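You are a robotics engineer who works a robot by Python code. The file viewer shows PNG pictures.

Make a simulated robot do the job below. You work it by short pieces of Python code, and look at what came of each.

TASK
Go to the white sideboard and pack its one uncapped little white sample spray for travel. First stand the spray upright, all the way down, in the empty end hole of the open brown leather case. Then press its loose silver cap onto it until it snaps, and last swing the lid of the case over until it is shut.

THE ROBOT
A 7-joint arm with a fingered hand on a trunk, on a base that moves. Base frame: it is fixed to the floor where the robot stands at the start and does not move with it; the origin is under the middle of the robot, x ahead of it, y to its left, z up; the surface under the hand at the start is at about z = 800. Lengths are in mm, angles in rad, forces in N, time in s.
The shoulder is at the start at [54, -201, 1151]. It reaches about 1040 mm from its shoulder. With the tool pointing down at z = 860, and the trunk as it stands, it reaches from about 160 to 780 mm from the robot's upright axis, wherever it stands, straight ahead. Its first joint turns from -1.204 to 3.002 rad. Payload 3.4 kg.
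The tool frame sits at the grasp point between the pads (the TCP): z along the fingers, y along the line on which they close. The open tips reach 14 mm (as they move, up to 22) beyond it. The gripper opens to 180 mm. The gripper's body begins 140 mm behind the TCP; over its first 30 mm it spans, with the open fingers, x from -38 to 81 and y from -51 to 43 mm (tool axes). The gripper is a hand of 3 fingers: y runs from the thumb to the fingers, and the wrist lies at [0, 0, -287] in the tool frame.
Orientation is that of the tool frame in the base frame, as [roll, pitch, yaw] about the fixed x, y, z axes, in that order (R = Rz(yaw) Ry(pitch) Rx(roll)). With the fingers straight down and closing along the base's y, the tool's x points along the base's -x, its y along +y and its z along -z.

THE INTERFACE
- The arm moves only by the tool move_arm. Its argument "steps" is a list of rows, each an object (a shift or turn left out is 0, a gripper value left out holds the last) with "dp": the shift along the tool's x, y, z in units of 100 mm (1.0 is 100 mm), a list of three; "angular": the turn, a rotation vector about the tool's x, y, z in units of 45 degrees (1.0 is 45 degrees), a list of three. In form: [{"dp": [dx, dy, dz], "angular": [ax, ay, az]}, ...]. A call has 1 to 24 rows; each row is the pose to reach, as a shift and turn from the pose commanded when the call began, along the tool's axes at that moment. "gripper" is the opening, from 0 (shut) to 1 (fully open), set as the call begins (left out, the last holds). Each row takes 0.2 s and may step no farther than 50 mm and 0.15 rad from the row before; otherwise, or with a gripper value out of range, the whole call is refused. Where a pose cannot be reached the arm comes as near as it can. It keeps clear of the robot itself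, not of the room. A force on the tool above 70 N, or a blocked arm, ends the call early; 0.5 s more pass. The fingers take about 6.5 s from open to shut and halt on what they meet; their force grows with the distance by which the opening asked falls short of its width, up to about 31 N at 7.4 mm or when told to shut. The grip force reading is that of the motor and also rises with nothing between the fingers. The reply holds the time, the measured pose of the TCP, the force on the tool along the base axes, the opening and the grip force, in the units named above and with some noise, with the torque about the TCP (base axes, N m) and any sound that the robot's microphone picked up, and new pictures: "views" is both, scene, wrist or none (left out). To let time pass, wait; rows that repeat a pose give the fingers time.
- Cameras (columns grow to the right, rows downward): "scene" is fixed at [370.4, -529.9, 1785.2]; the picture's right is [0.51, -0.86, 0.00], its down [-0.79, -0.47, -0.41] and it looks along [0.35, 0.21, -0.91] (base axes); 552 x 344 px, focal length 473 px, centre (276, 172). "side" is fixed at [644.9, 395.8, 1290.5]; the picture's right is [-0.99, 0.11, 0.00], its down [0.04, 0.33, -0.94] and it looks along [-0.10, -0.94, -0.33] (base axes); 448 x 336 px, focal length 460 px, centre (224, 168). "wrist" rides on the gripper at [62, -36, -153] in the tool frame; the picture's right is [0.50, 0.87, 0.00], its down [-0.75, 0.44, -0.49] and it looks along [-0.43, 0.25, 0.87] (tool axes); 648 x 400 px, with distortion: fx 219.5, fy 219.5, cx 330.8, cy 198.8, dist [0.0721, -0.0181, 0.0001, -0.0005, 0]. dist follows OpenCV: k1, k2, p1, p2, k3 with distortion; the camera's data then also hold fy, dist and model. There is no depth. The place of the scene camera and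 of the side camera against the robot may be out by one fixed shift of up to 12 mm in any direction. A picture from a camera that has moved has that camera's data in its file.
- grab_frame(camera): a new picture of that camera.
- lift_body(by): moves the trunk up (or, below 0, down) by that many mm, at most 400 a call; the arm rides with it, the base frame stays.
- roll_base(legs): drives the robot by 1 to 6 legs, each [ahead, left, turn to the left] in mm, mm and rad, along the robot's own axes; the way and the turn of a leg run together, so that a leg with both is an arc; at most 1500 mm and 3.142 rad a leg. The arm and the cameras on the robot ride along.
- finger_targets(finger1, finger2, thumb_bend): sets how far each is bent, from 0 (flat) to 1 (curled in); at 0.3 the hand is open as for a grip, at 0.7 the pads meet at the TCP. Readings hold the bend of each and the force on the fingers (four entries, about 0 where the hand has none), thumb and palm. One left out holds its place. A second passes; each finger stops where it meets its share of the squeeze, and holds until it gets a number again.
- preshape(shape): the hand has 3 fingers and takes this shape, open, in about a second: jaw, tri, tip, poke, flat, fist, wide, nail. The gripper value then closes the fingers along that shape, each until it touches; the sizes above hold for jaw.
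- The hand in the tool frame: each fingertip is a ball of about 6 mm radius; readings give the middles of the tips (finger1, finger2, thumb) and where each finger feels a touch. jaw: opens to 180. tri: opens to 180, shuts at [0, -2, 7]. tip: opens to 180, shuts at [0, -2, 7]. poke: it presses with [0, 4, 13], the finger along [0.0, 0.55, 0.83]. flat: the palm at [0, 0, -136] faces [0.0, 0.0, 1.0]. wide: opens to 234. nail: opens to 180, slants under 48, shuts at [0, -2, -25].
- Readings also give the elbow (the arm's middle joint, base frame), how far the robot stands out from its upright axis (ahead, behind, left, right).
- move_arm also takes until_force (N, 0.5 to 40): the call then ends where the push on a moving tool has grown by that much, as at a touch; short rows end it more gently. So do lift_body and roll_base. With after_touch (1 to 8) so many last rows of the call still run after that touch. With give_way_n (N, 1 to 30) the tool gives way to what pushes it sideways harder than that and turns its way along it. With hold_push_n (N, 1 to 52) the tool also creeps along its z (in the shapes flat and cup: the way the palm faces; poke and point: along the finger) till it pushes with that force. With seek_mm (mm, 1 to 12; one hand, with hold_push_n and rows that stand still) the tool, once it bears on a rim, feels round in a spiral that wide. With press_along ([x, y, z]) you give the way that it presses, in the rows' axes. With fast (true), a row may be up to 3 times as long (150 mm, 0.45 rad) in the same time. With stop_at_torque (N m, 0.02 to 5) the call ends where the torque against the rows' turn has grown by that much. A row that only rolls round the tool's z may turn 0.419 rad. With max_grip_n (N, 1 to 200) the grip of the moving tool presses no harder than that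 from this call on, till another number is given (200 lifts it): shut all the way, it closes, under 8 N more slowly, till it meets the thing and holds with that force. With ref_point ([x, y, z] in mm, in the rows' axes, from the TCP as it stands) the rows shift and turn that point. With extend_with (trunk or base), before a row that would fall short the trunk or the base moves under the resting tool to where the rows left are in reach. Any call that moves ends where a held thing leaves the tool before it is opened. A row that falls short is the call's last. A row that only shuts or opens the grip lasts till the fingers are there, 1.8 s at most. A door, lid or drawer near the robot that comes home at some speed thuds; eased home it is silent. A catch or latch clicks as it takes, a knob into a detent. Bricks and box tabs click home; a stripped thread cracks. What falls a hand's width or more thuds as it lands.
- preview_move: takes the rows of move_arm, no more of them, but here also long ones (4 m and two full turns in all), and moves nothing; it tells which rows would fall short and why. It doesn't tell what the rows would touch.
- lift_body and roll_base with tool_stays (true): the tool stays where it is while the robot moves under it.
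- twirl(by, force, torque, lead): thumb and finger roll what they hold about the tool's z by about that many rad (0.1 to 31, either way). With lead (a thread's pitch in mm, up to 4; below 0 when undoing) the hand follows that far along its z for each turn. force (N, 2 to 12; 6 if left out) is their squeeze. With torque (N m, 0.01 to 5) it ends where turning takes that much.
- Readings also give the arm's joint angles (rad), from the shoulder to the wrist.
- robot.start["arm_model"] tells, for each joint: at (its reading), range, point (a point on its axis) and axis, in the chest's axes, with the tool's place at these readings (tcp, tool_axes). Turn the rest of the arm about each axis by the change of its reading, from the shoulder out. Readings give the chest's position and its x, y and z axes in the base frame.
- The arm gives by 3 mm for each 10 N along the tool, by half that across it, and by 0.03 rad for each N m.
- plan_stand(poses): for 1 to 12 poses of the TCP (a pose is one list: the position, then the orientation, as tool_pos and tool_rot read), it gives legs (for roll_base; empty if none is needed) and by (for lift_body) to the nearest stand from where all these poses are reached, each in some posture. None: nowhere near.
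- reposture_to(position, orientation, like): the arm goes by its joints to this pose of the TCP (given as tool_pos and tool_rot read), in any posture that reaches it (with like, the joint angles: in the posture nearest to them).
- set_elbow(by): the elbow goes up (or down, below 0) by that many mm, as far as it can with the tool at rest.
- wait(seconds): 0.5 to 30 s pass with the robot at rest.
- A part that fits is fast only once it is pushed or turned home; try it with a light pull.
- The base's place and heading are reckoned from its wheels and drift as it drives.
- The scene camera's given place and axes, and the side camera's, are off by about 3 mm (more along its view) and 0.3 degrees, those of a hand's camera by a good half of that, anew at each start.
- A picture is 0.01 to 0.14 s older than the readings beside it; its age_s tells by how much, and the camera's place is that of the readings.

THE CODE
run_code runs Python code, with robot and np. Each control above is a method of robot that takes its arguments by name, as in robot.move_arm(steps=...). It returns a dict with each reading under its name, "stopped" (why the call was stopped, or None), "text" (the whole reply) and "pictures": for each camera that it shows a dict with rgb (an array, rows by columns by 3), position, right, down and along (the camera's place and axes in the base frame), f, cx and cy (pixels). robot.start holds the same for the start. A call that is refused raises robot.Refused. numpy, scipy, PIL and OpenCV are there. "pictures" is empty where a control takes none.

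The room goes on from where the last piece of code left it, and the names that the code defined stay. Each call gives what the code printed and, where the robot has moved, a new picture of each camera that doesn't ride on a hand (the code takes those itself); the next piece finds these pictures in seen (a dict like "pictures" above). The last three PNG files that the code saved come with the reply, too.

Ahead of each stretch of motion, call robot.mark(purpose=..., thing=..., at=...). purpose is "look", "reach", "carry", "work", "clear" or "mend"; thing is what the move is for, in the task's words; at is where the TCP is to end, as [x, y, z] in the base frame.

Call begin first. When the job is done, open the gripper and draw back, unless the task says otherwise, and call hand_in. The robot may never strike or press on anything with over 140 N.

Request:
begin()

```text
The code runs in /workdir/runs/start0.
time: 0.0
tool_pos: [453.8, -197.4, 1105.2]
tool_rot: [3.141, 0.0, -3.141]
force: [-0.2, 0.0, 0.2]
ft_torque: [-0.01, -0.01, 0.0]
width: 180.0
finger_force: 0.0
shape: jaw
bend: [0.3, 0.3, 0.3]
finger forces: [0.0, 0.1, 0.0, 0.0, 0.0, 0.0]
fingertips: [[83.0, 47.9, 7.5], [-82.7, 48.3, 7.0], [0.7, -96.7, 6.4]]
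joint angles: [1.969, 0.881, -1.29, 1.789, -1.265, 2.011, 2.571]
elbow: [308.5, -477.4, 1236.6]
trunk travel left (down, up): [-259.0, 283.0]
robot x, y, heading: [2.1, -0.3, 0.003]
stands out: [566.0, 255.0, 235.0, 564.0]
chest position: [37.7, -5.6, 1152.4]
chest axes: [[0.9932, 0.0005, -0.1163], [0.0, 1.0, 0.0045], [0.1163, -0.0045, 0.9932]]
at 0 s; pictures: scene, side
```

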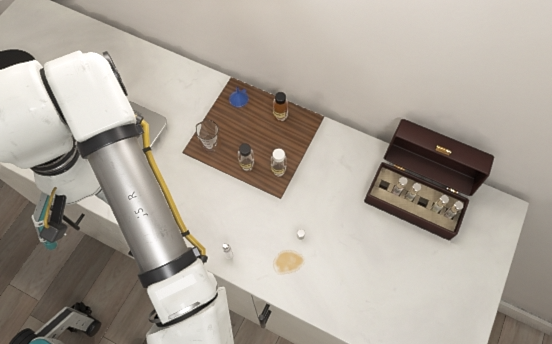

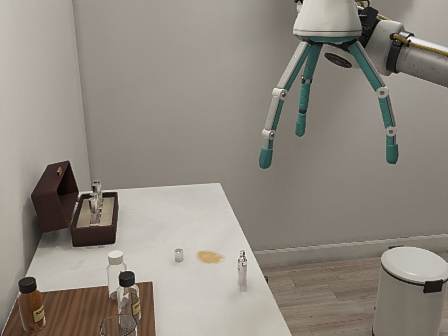

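```python
from PIL import Image
import cv2, json
print(robot.start.keys())
for k,v in robot.start.items():
    if k not in('pictures','text'): print(k,v)
P={}
for c in ['scene','side','wrist']:
    r=robot.grab_frame(camera=c)
    p=r['pictures'][c]; P[c]=p
    print(c,{k:v for k,v in p.items() if k!='rgb'})
    im=Image.fromarray(p['rgb']); im.resize((im.width*3,im.height*3),Image.LANCZOS).save(c+'.png')
```

```text
dict_keys(['stopped', 'text', 'time', 'tool_pos', 'tool_rot', 'force', 'ft_torque', 'width', 'finger_force', 'shape', 'bend', 'finger forces', 'fingertips', 'joint angles', 'elbow', 'trunk travel left (down, up)', 'robot x, y, heading', 'stands out', 'chest position', 'chest axes', 'pictures', 'arm_model'])
stopped None
time 0.0
tool_pos [453.8, -197.4, 1105.2]
tool_rot [3.141, 0.0, -3.141]
force [-0.2, 0.0, 0.2]
ft_torque [-0.01, -0.01, 0.0]
width 180.0
finger_force 0.0
shape jaw
bend [0.3, 0.3, 0.3]
finger forces [0.0, 0.1, 0.0, 0.0, 0.0, 0.0]
fingertips [[83.0, 47.9, 7.5], [-82.7, 48.3, 7.0], [0.7, -96.7, 6.4]]
joint angles [1.969, 0.881, -1.29, 1.789, -1.265, 2.011, 2.571]
elbow [308.5, -477.4, 1236.6]
trunk travel left (down, up) [-259.0, 283.0]
robot x, y, heading [2.1, -0.3, 0.003]
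stands out [566.0, 255.0, 235.0, 564.0]
chest position [37.7, -5.6, 1152.4]
chest axes [[0.9932, 0.0005, -0.1163], [0.0, 1.0, 0.0045], [0.1163, -0.0045, 0.9932]]
arm_model {'at': [1.96838, 0.88157, -1.28997, 1.78826, -1.26554, 2.01132, 2.5707], 'range': [[-1.15192, 2.96706], [-0.40143, 2.56563], [-2.56563, 2.56563], [0.03491, 2.51327], [-2.86234, 2.86234], [-2.00713, 2.00713], [-3.00197, 3.00197]], 'point': [[16.0, -120.9, 0.8], [16.0, -195.8, 1.2], [83.5, -284.8, 30.2], [259.6, -472.7, 115.4], [331.4, -405.7, 181.0], [381.0, -185.1, 288.7], [387.6, -185.6, 234.1]], 'axis': [[-0.0005, -1.0, 0.0045], [0.3903, -0.0043, -0.9207], [0.5851, -0.7709, 0.2517], [-0.572, -0.1723, 0.802], [0.4351, 0.765, 0.4747], [-0.8351, 0.54, -0.1048], [0.1189, -0.0088, -0.9929]], 'slides': [False, False, False, False, False, False, False], 'tcp': [415.2, -187.6, 3.5], 'tool_axes': [[-0.9929, -0.0003, -0.1189], [0.0007, 1.0, -0.0088], [0.1189, -0.0088, -0.9929]]}
scene {'position': array([ 370.4, -529.9, 1785.2]), 'right': array([ 0.5117, -0.8591,  0.    ]), 'down': array([-0.7851, -0.4676, -0.4062]), 'along': array([ 0.349 ,  0.2079, -0.9138]), 'f': 472.6, 'cx': 276.0, 'cy': 172.0, 'age_s': 0.128}
side {'position': array([ 644.9,  395.8, 1290.5]), 'right': array([-0.9942,  0.1073,  0.    ]), 'down': array([ 0.0353,  0.3273, -0.9443]), 'along': array([-0.1013, -0.9388, -0.3292]), 'f': 460.0, 'cx': 224.0, 'cy': 168.0, 'age_s': 0.12}
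wrist {'position': array([ 391.3, -234. , 1257.4]), 'right': array([-4.996e-01,  8.663e-01, -3.000e-04]), 'down': array([0.7546, 0.4354, 0.491 ]), 'along': array([ 0.4255,  0.2449, -0.8712]), 'f': 219.5, 'cx': 330.8, 'cy': 198.8, 'fy': 219.5, 'dist': array([ 0.0721, -0.0181,  0.0001, -0.0005,  0.    ]), 'model': 'radial', 'age_s': 0.134}
at 0 s; pictures: scene.png, side.png, wrist.png
```

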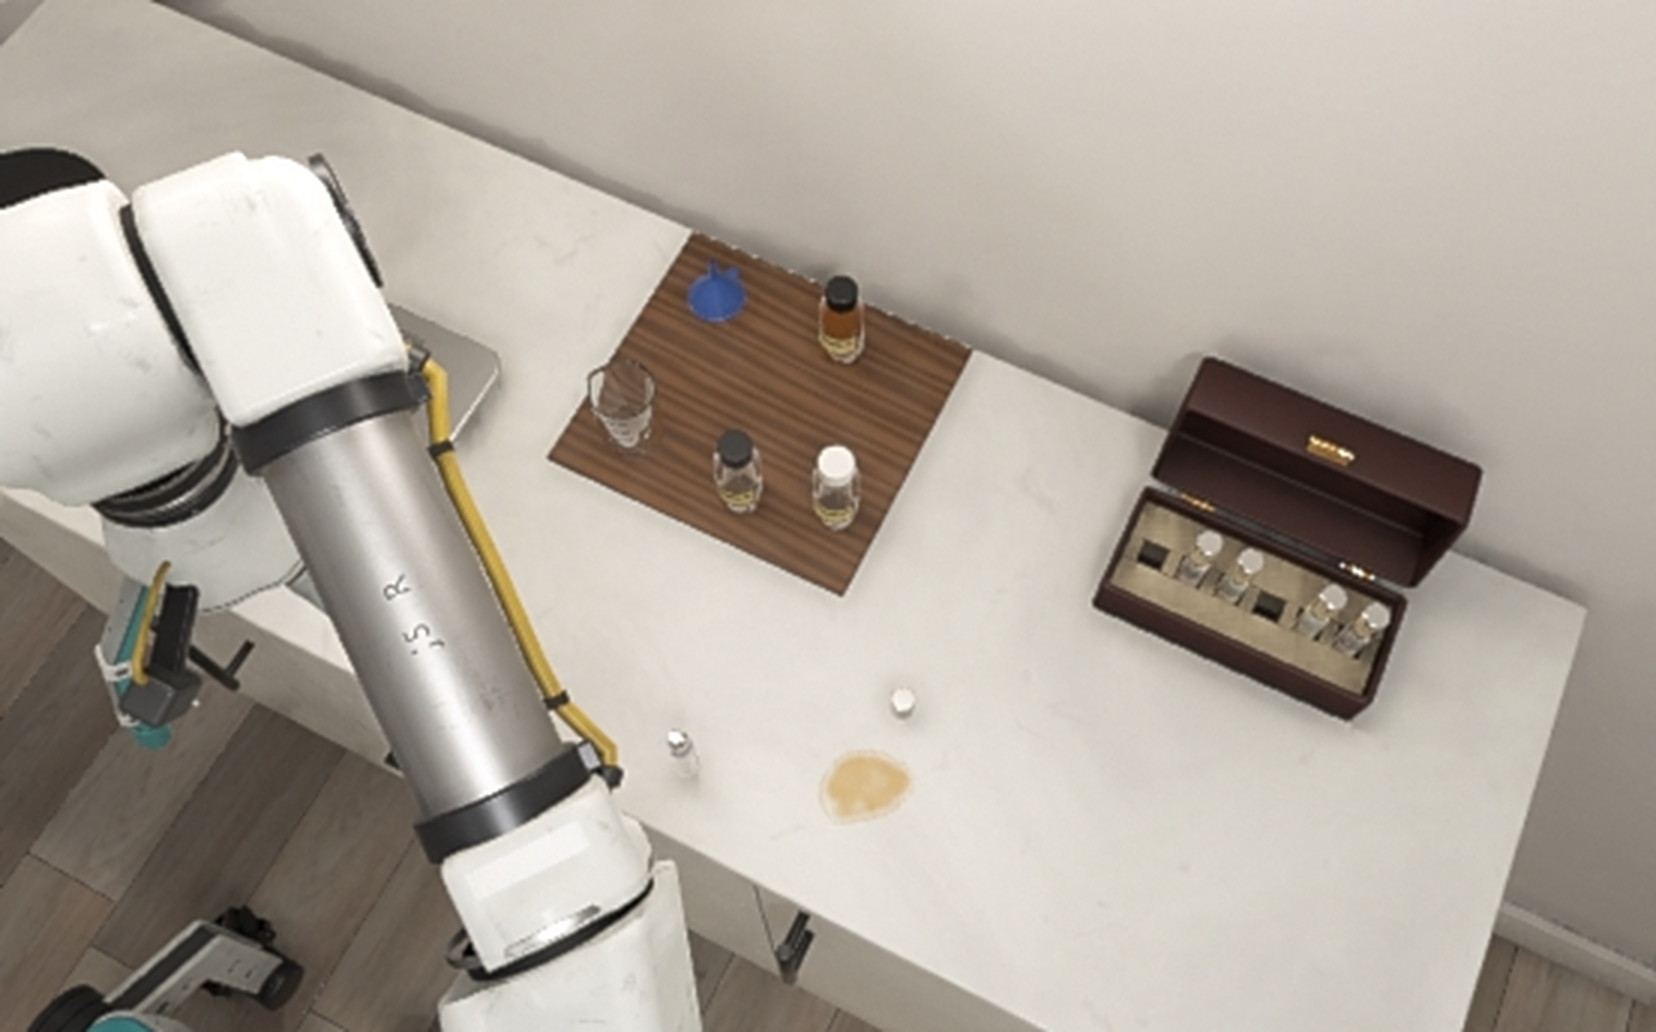

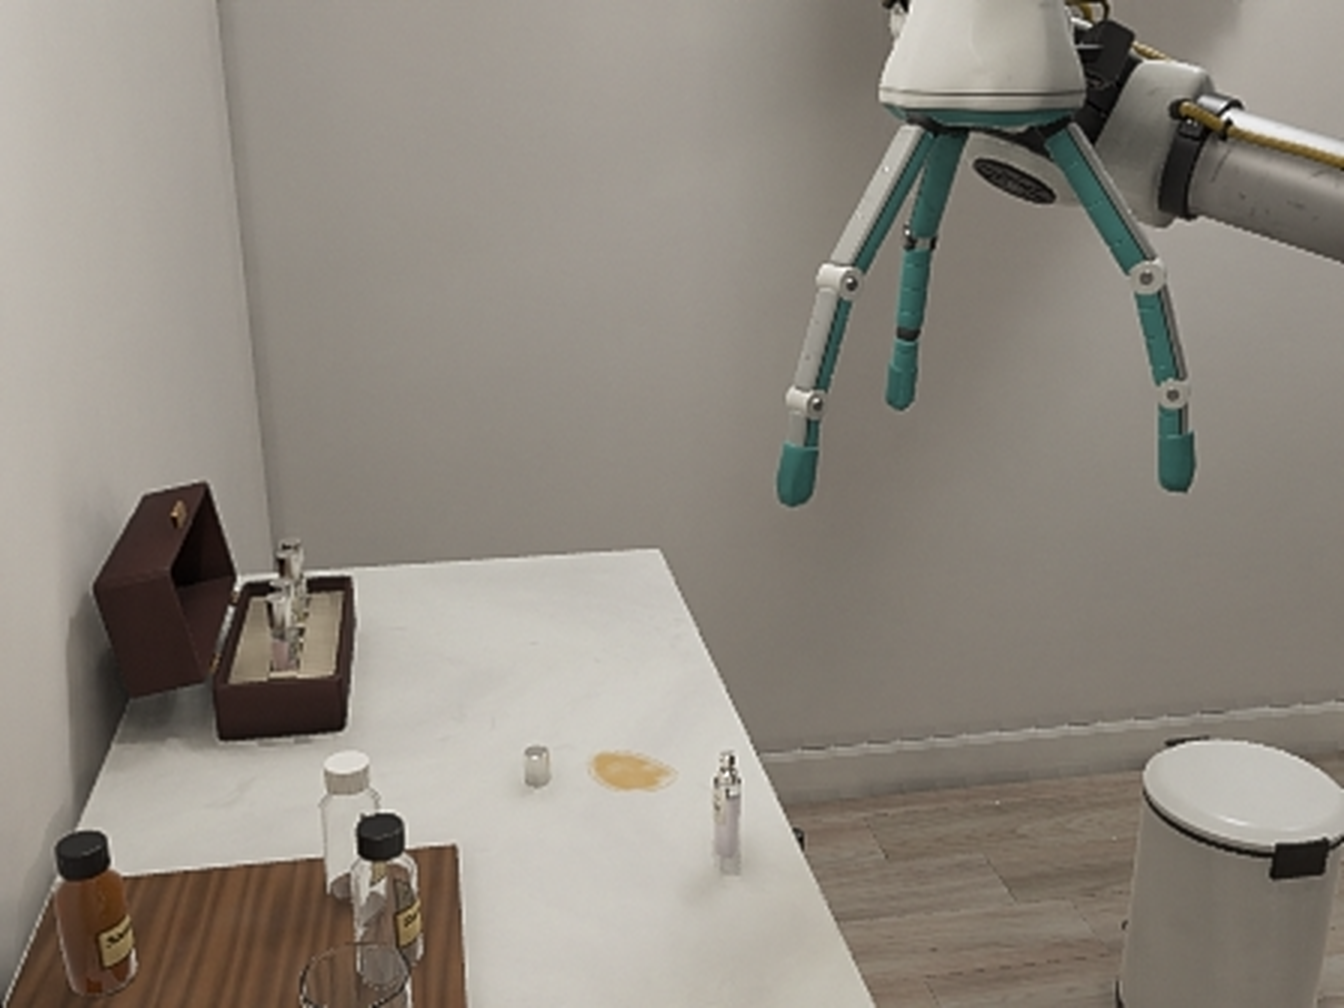

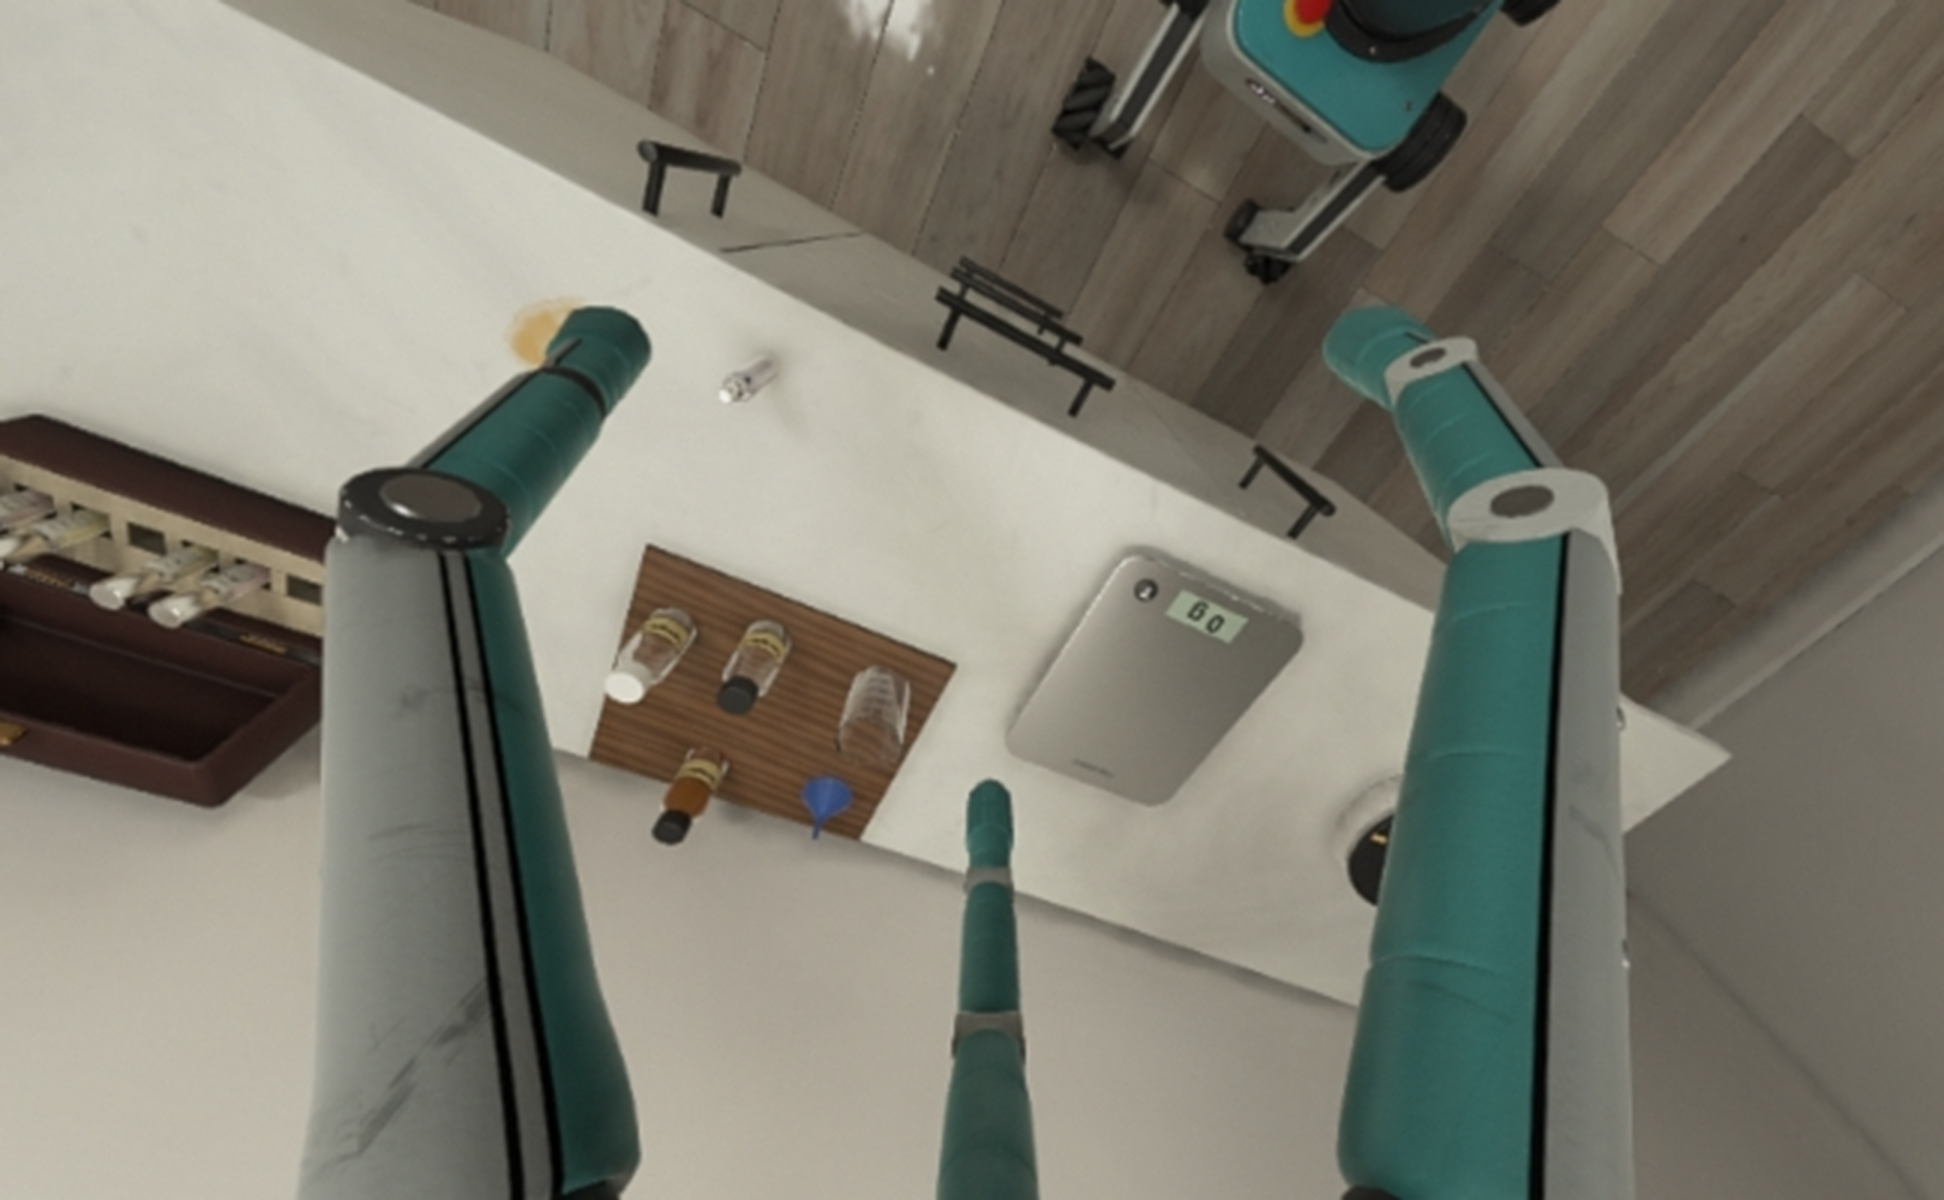

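```python
from scipy.spatial.transform import Rotation as Rot
from PIL import ImageDraw
np.set_printoptions(precision=2,suppress=True)
def grab(c,n=6):
    acc=[]
    for i in range(n):
        r=robot.grab_frame(camera=c); p=r['pictures'][c]; acc.append(p)
    p=dict(acc[-1]); p['rgb']=np.mean([a['rgb'] for a in acc],0).astype(np.uint8)
    for k in ['position','right','down','along']: p[k]=np.mean([a[k] for a in acc],0)
    return p
def Kd(p):
    K=np.array([[p['f'],0,p['cx']],[0,p.get('fy',p['f']),p['cy']],[0,0,1.]])
    return K,np.array(p.get('dist',np.zeros(5)),float)
def Rc(p):
    M=np.array([p['right'],p['down'],p['along']]); U,_,V=np.linalg.svd(M); return U@V
def ray(p,u,v):
    K,d=Kd(p)
    x=cv2.undistortPointsIter(np.array([[[u,v]]],float),K,d,None,None,(3,100,1e-10))[0,0]
    w=Rc(p).T@np.array([x[0],x[1],1]); return np.array(p['position'],float),w/np.linalg.norm(w)
def proj(p,X):
    K,d=Kd(p); X=np.atleast_2d(np.array(X,float))
    c=(X-p['position'])@Rc(p).T
    return cv2.projectPoints(c,np.zeros(3),np.zeros(3),K,d)[0][:,0].squeeze()
def onz(p,u,v,z):
    o,w=ray(p,u,v); return o+w*(z-o[2])/w[2]
def tri(*obs):
    A=np.zeros((3,3));b=np.zeros(3);rs=[]
    for p,u,v in obs:
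        o,w=ray(p,u,v);M=np.eye(3)-np.outer(w,w);A+=M;b+=M@o;rs.append((o,M))
    X=np.linalg.solve(A,b); return X,np.array([np.linalg.norm(M@(X-o)) for o,M in rs])
def crop(p,u0,v0,u1,v1,name,s=None,pts=None,gamma=1.0,step=10):
    # pixel coordinate u = centre of pixel u
    s=s or max(1,int(1100/max(u1-u0,v1-v0)))
    a=p['rgb'][v0:v1,u0:u1]
    a=(255*(a/255.)**gamma).astype(np.uint8)
    im=Image.fromarray(a).resize(((u1-u0)*s,(v1-v0)*s),Image.BICUBIC)
    d=ImageDraw.Draw(im)
    for u in range(-(-u0//step)*step,u1,step):
        x=(u-u0+.5)*s; d.line([x,0,x,8],fill=(255,0,0)); d.text((x+2,8),str(u),fill=(255,0,0))
        for v in range(-(-v0//step)*step,v1,step):
            y=(v-v0+.5)*s; d.ellipse([x-1,y-1,x+1,y+1],fill=(0,120,255))
    for v in range(-(-v0//step)*step,v1,step):
        y=(v-v0+.5)*s; d.line([0,y,8,y],fill=(255,0,0)); d.text((10,y-5),str(v),fill=(255,0,0))
    if pts is not None:
        for u,v in np.atleast_2d(proj(p,pts)):
            x=(u-u0+.5)*s;y=(v-v0+.5)*s; d.ellipse([x-1.5,y-1.5,x+1.5,y+1.5],fill=(0,255,0))
    if name: im.save(name)
    return im
S0=grab('scene');D0=grab('side');W0=grab('wrist')
print(robot.grab_frame(camera='side')['text'])
crop(S0,355,110,505,250,'a.png',gamma=.7)
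crop(D0,20,150,130,255,'b.png',gamma=.7)
crop(D0,165,235,265,300,'c.png')
```

```text
taken
at 0 s; pictures: a.png, b.png, c.png
```

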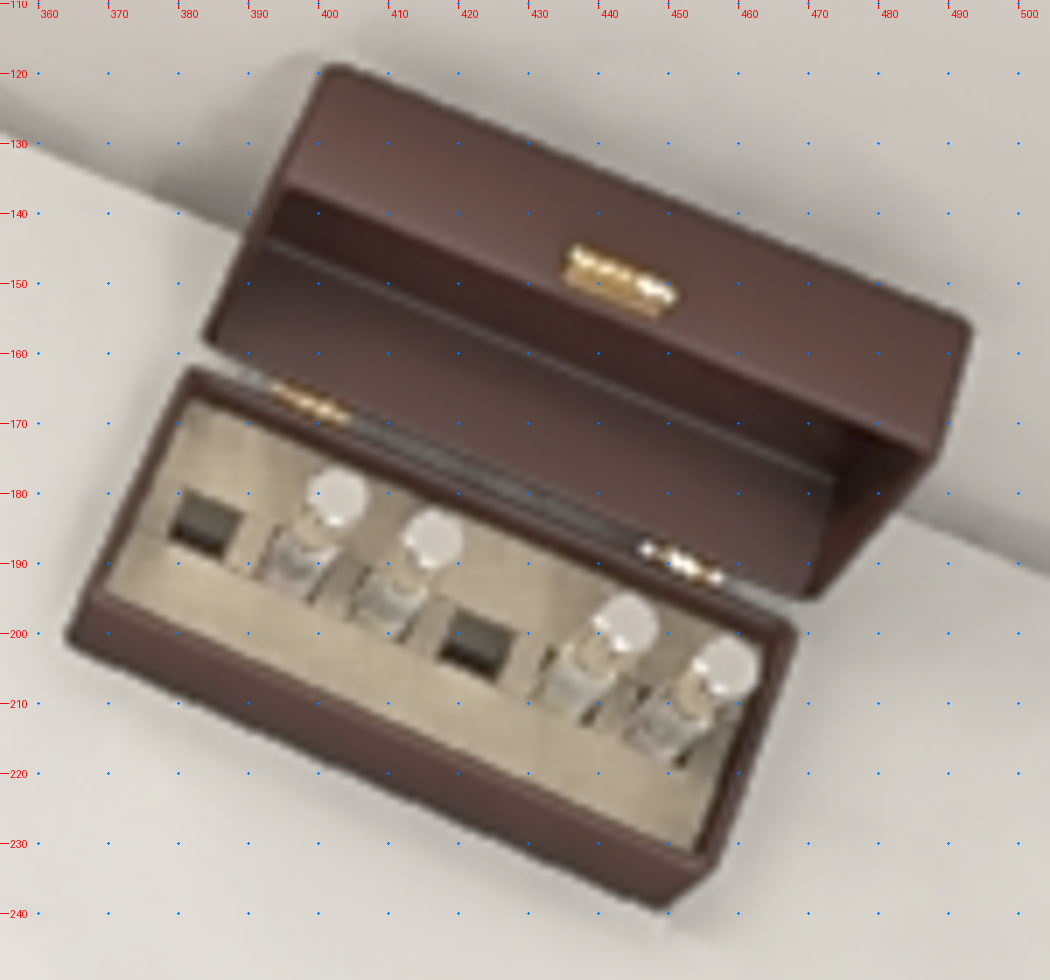

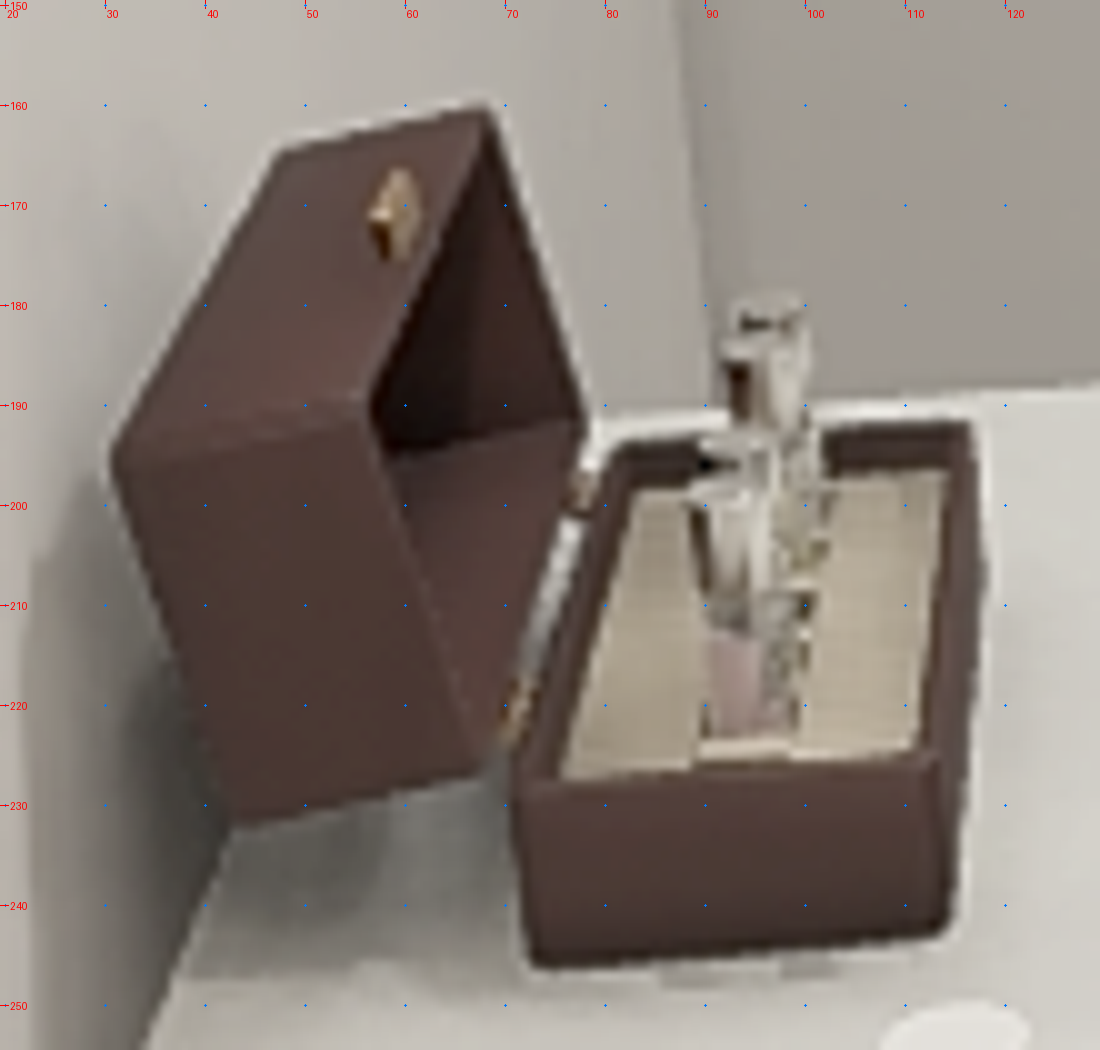

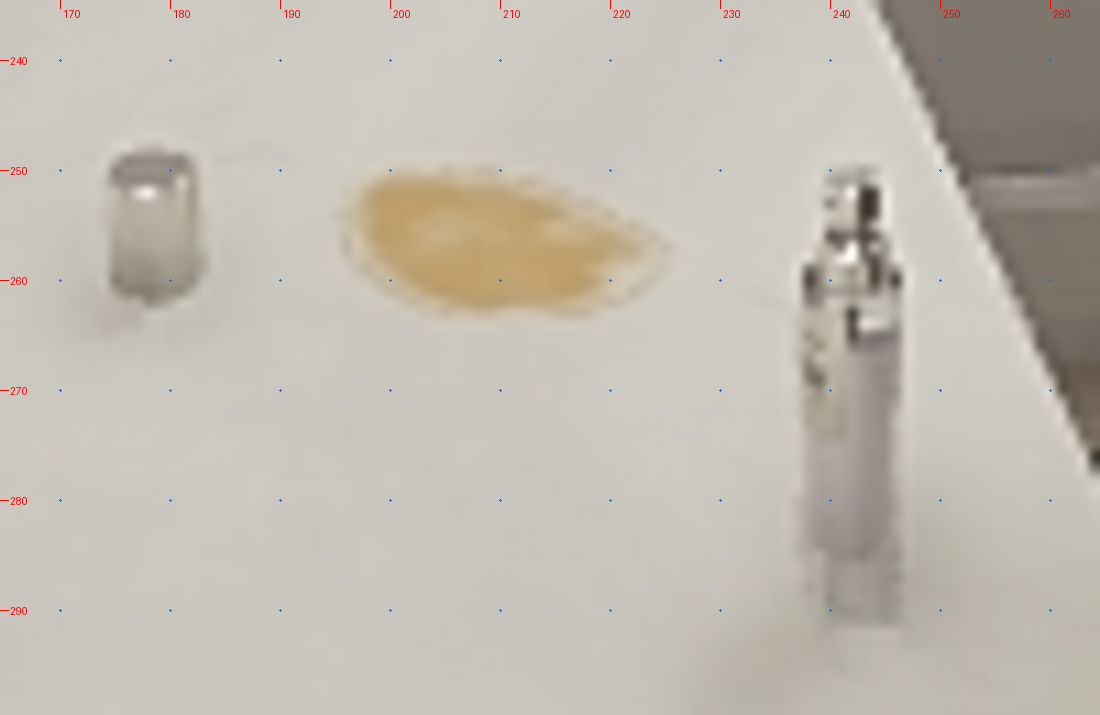

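```python
crop(S0,210,220,320,285,'a.png')
crop(W0,215,100,285,155,'b.png')
crop(W0,0,125,125,280,'c.png',gamma=.7)
```

```text
at 0 s; pictures: a.png, b.png, c.png
```

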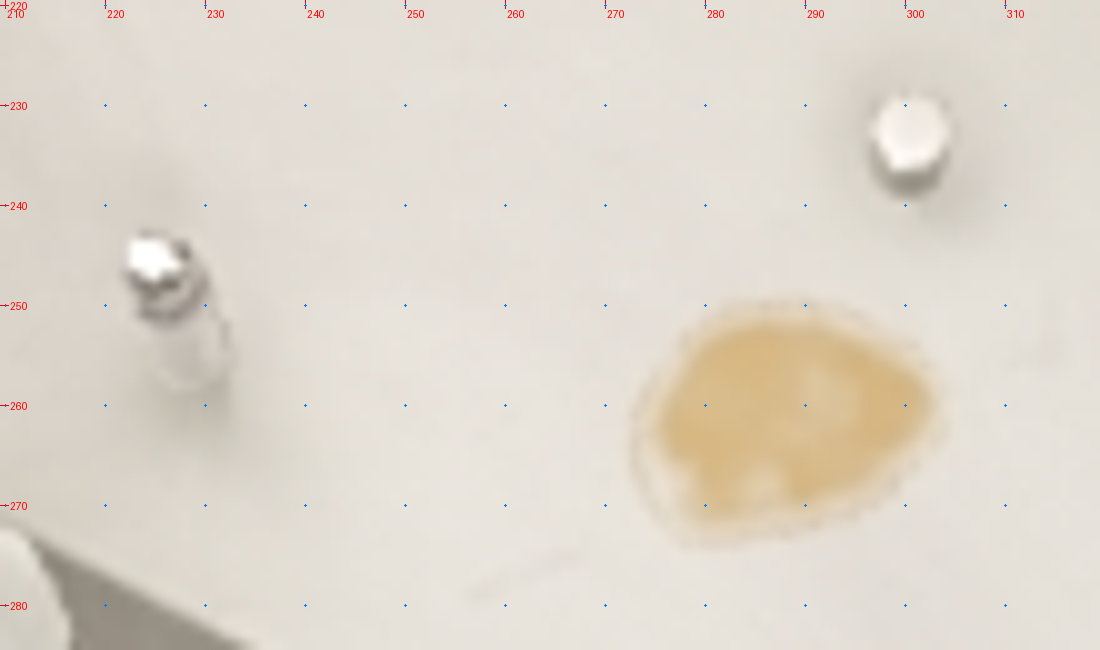

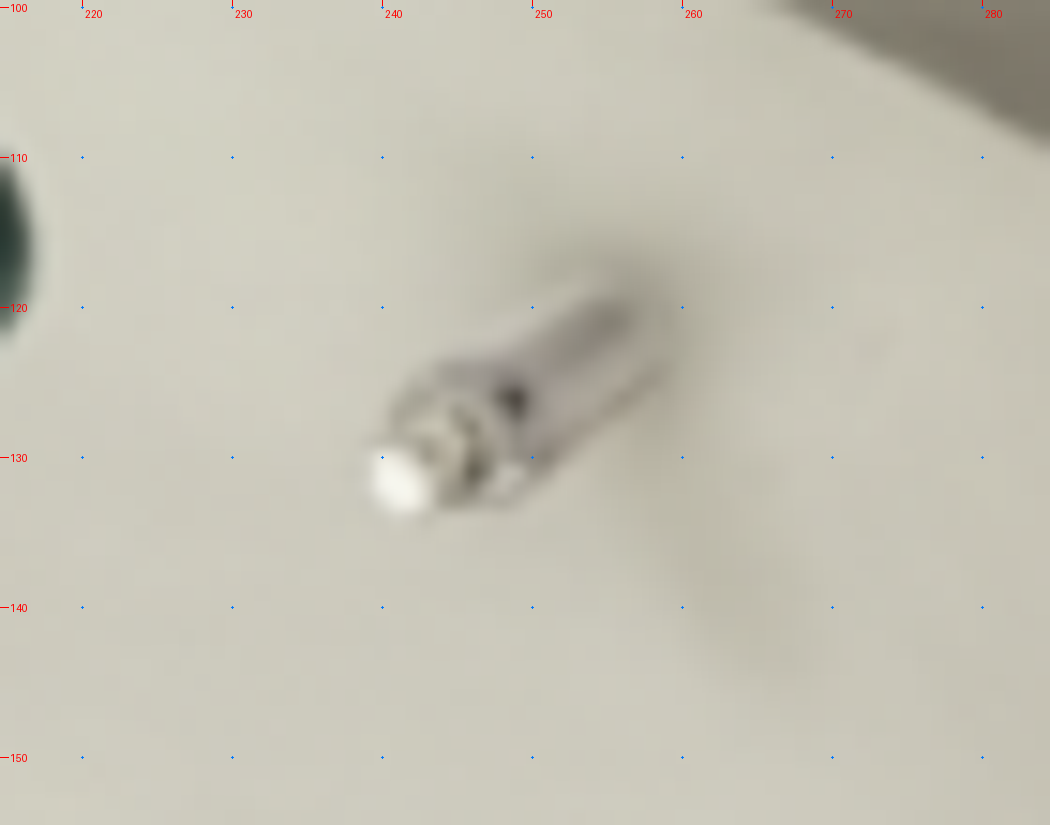

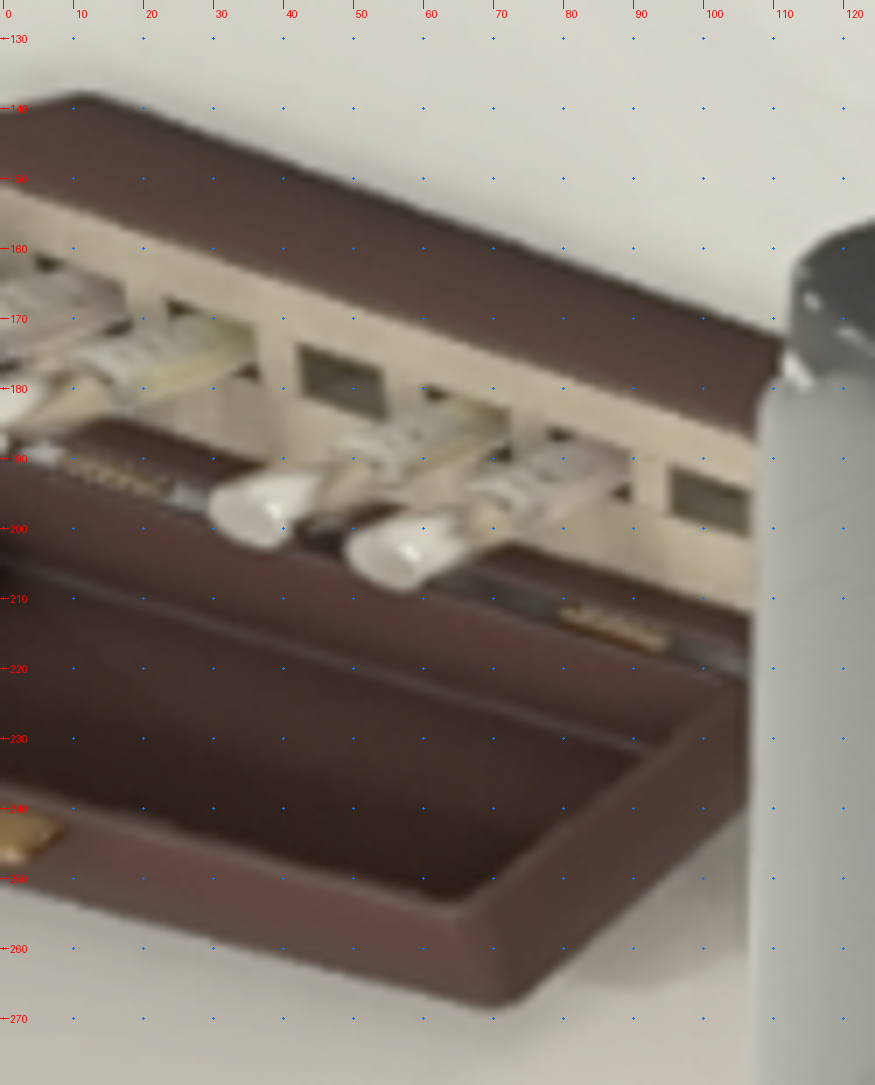

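```python
F={ # scene, side, wrist
'spraytop':((224.7,245.2),(242,250.7),(241.2,131.6)),
'captop':((300.6,232.6),(178.3,249.8),None),
'cap2top':((402.7,180.5),(92,198.5),(54.5,204.5)),
'cap3top':((416.3,186.5),(93,193.5),(35,199)),
'lidrimL':((394.5,135.3),(56.3,189.8),(65,254.5)),
'lidtopL':((401.5,118),(30.2,195.5),(72,269)),
'lidrimR':((488.5,175),(68.3,159.7),None),
'lidtopR':((494,155.7),(47.3,164.5),None),
'tableFR':(None,(219.8,182.7),None),
'matFR':((281,198.3),(152.2,281.2),(215.3,181.2)),
'whitecap':((278.3,153.3),(115.2,254.2),(208,228.6)),
'blackcap':((244.6,148),(126.3,274.5),(245.3,232.5)),
'ambercap':((280,96),(27.5,280.5),(223,276)),
'baseFLbot':((363.5,201),(114.5,243.3),None),
'baseFLtop':((367.3,194.5),(113.7,226),None),
'baseBLtop':((381.3,161.3),(70.3,228.5),None),
'baseFRtop':((457,233.5),(116.7,191.6),None),
'baseBRtop':((469,199),(80.7,193.5),None),
'baseFRbot':((449.5,240),None,(11.5,137.3)),
'hole4':((422.8,201.6),None,(48.5,179)),
'hole1':((383.9,184.5),None,(101.2,196)),
}
for k,v in F.items():
    obs=[(p,*q) for p,q in zip((S0,D0,W0),v) if q]
    s=k+' '
    if v[0] and v[1]: s+='SD '+str(tri((S0,*v[0]),(D0,*v[1])))
    if v[0] and v[2]: s+=' SW '+str(tri((S0,*v[0]),(W0,*v[2])))
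    if v[1] and v[2]: s+=' DW '+str(tri((D0,*v[1]),(W0,*v[2])))
    print(s.replace('array',''))
st=robot.start
R0=Rot.from_euler('xyz',st['tool_rot']).as_matrix()
tips=np.array(st['tool_pos'])+np.array(st['fingertips'])@R0.T
print(tips,proj(D0,tips),proj(S0,tips),proj(W0,tips))
crop(D0,250,100,410,180,'a.png',pts=tips)
crop(S0,20,190,90,260,'b.png',pts=tips)
crop(W0,160,80,500,300,'c.png',pts=tips,step=20)
```

```text
spraytop SD (([ 532.41, -319.1 ,  882.42]), ([3.21, 3.21])) SW (([ 530.87, -319.04,  891.89]), ([3.58, 3.58])) DW (([ 536.52, -319.18,  883.78]), ([1.02, 1.02]))
captop SD (([ 645.46, -428.17,  829.91]), ([3.03, 3.03]))
cap2top SD (([ 830.23, -559.84,  894.18]), ([2.84, 2.84])) SW (([ 828.39, -559.27,  893.16]), ([0.9, 0.9])) DW (([ 832.05, -560.71,  893.37]), ([1.91, 1.91]))
cap3top SD (([ 832.55, -589.22,  894.01]), ([3.01, 3.01])) SW (([ 831.21, -588.3 ,  892.88]), ([1.59, 1.59])) DW (([ 834.32, -588.65,  894.01]), ([1.74, 1.74]))
lidrimL SD (([ 888.3 , -502.26,  940.46]), ([2.15, 2.15])) SW (([ 886.63, -502.35,  938.98]), ([0.06, 0.06])) DW (([ 889.94, -504.17,  939.  ]), ([1.9, 1.9]))
lidtopL SD (([ 938.65, -497.09,  932.08]), ([2.6, 2.6])) SW (([ 936.35, -497.45,  930.44]), ([0.31, 0.31])) DW (([ 940.99, -500.01,  930.06]), ([2.32, 2.32]))
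lidrimR SD (([ 903.34, -697.26,  940.94]), ([3.41, 3.41]))
lidtopR SD (([ 953.6 , -693.36,  932.23]), ([2.43, 2.43]))
tableFR 
matFR SD (([ 696.1 , -350.28,  810.84]), ([2.28, 2.28])) SW (([ 693.69, -349.89,  814.56]), ([1.43, 1.43])) DW (([ 697.89, -350.27,  811.3 ]), ([0.49, 0.49]))
whitecap SD (([ 752.52, -309.32,  894.26]), ([2.28, 2.28])) SW (([ 748.45, -310.4 ,  897.58]), ([0.25, 0.25])) DW (([ 754.39, -312.04,  892.77]), ([1.05, 1.05]))
blackcap SD (([ 727.22, -242.05,  894.89]), ([2.89, 2.89])) SW (([ 722.6 , -243.58,  897.58]), ([0.67, 0.67])) DW (([ 728.99, -244.83,  892.69]), ([1.93, 1.93]))
ambercap SD (([ 876.18, -240.24,  895.44]), ([2.5, 2.5])) SW (([ 872.44, -242.74,  893.9 ]), ([2.7, 2.7])) DW (([ 878.98, -245.8 ,  890.46]), ([2.95, 2.95]))
baseFLbot SD (([ 783.56, -509.08,  809.14]), ([1.72, 1.72]))
baseFLtop SD (([ 782.86, -510.27,  850.15]), ([1.05, 1.05]))
baseBLtop SD (([ 869.42, -501.99,  852.25]), ([2.8, 2.8]))
baseFRtop SD (([ 798.65, -705.83,  851.08]), ([0.31, 0.31]))
baseBRtop SD (([ 884.32, -699.19,  851.51]), ([2.3, 2.3]))
baseFRbot  SW (([ 798.77, -705.39,  805.92]), ([1.46, 1.46]))
hole4  SW (([ 834.13, -618.66,  837.15]), ([0.7, 0.7]))
hole1  SW (([ 826.71, -530.29,  838.15]), ([0.46, 0.46]))
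[[ 370.77 -149.54 1097.73]
 [ 536.47 -149.05 1098.23]
 [ 453.16 -294.1  1098.74]] [[387.22 163.32]
 [262.75 167.53]
 [297.46 135.56]] [[ 57.82 239.55]
 [126.34 153.83]
 [168.61 241.44]] [[455.45 113.49]
 [331.92 267.11]
 [205.72 112.26]]
at 0 s; pictures: a.png, b.png, c.png
```

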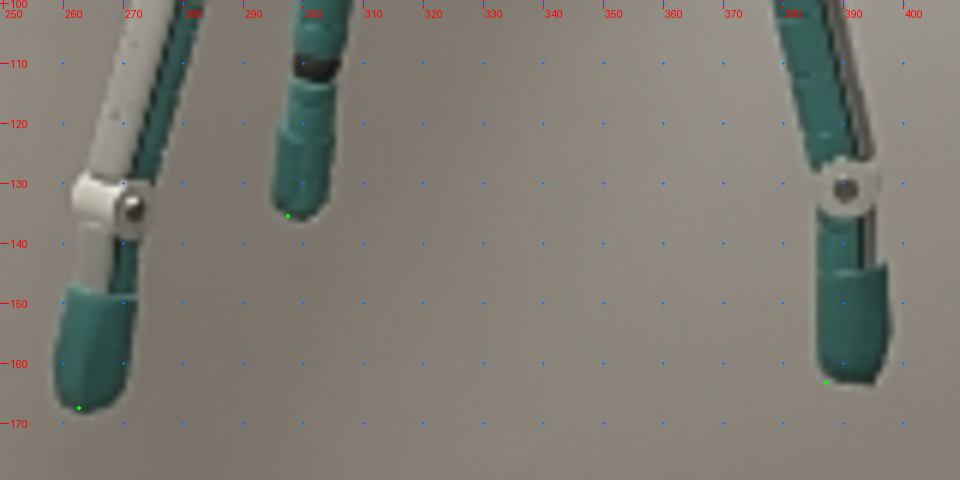

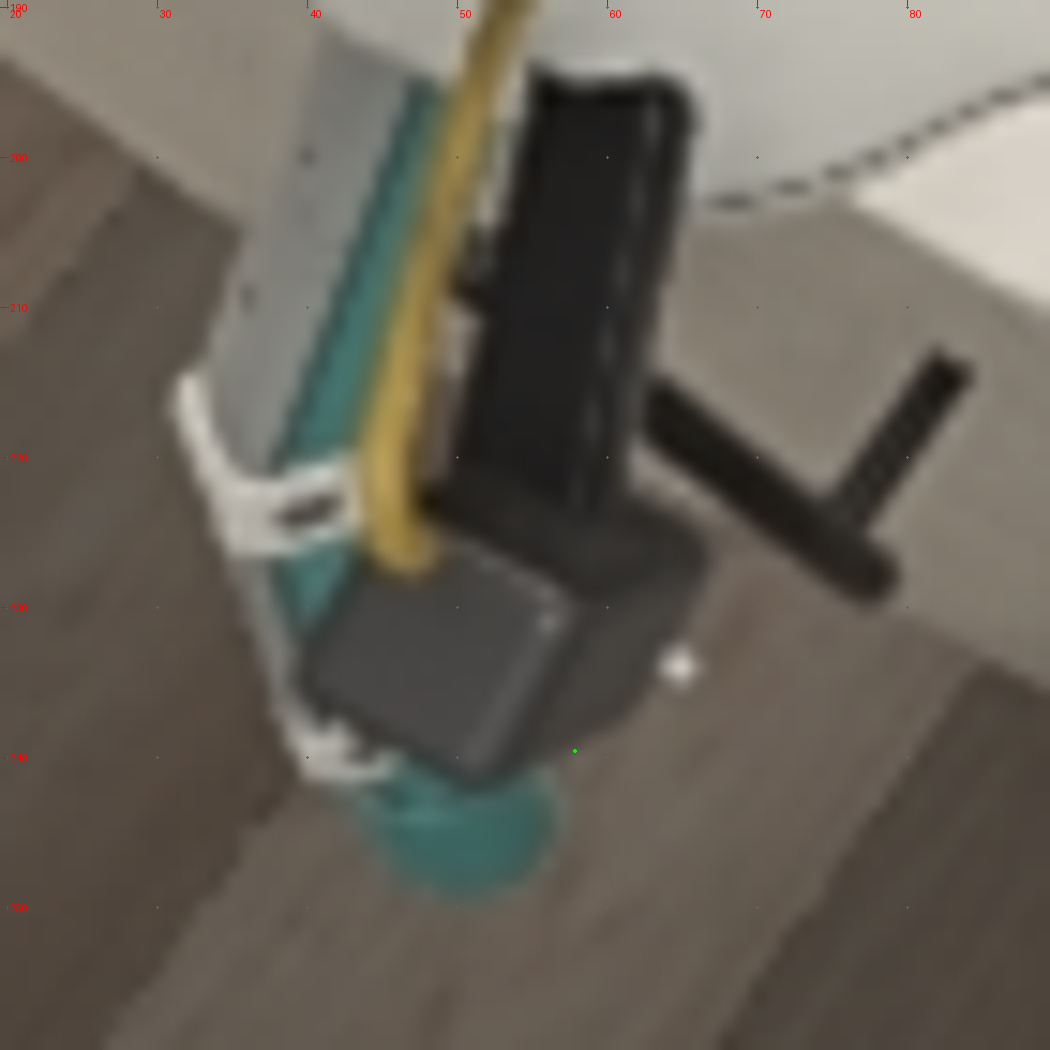

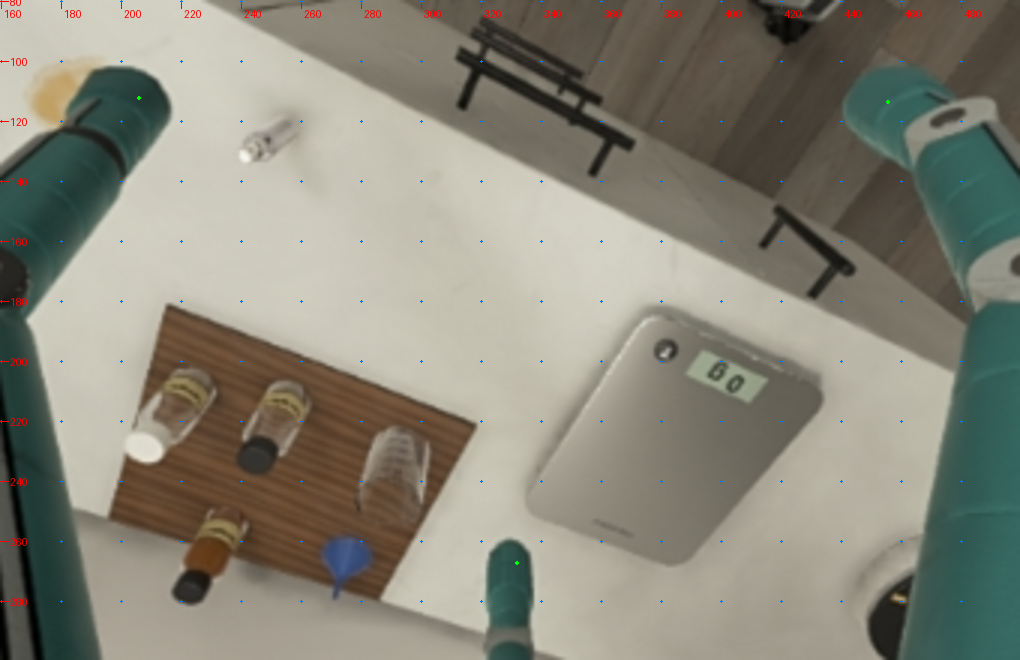

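```python
zt=808
print('front edge',onz(S0,213,273,zt),onz(S0,346,343,zt),onz(D0,219.8,182.7,zt),onz(D0,290,335,zt))
print('back edge',onz(S0,528,202,zt),onz(S0,324,116.5,zt),onz(S0,52,0,zt),onz(S0,384,142,zt),onz(S0,486,183.5,zt),onz(D0,42.5,233,zt))
print('wheels',onz(W0,354,47,40),onz(W0,420,93,40),onz(W0,410,80,60),onz(S0,101,328,40))
print('handles',tri((W0,216,49),(S0,262,325)))
def Rtool(yawdeg): return Rot.from_euler('z',yawdeg,degrees=True).as_matrix()@np.diag([-1.,1,-1])
def eul(R): return Rot.from_matrix(R).as_euler('xyz').tolist()
for yaw in (-55,-45,64):
    poses=[[535,-320,860]+eul(Rtool(yaw)),[648,-428,820]+eul(Rtool(yaw)),[829,-530,860]+eul(Rtool(yaw)),[829,-530,970]+eul(Rtool(yaw)),[930,-600,950]+eul(Rtool(yaw))]
    print(yaw,robot.plan_stand(poses=poses))
```

```text
front edge [ 480.75 -312.63  808.  ] [ 500.03 -611.49  808.  ] [ 522.58 -851.95  808.  ] [ 478.94 -181.9   808.  ]
back edge [ 965.32 -821.03  808.  ] [ 926.83 -331.85  808.  ] [870.73 471.97 808.  ] [ 937.97 -484.53  808.  ] [ 959.96 -725.9   808.  ] [ 953.58 -579.26  808.  ]
wheels [ 256.49 -191.87   40.  ] [249.99 190.    40.  ] [233.89 105.11  60.  ] [204.44  89.1   40.  ]
handles (array([ 461.17, -445.46,  729.94]), array([10.45, 10.45]))
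-55 {'stopped': None, 'text': 'legs: [[225.0, -525.0, 0.0], [0.0, 0.0, 0.262]]\nby: 0.0', 'legs': [[225.0, -525.0, 0.0], [0.0, 0.0, 0.262]], 'by': 0.0, 'pictures': {}}
-45 {'stopped': None, 'text': 'legs: [[225.0, -525.0, 0.0], [0.0, 0.0, 0.262]]\nby: 0.0', 'legs': [[225.0, -525.0, 0.0], [0.0, 0.0, 0.262]], 'by': 0.0, 'pictures': {}}
64 {'stopped': None, 'text': 'legs: [[225.0, -525.0, 0.0], [0.0, 0.0, 0.262]]\nby: 0.0', 'legs': [[225.0, -525.0, 0.0], [0.0, 0.0, 0.262]], 'by': 0.0, 'pictures': {}}
at 0 s; pictures: scene, side
```

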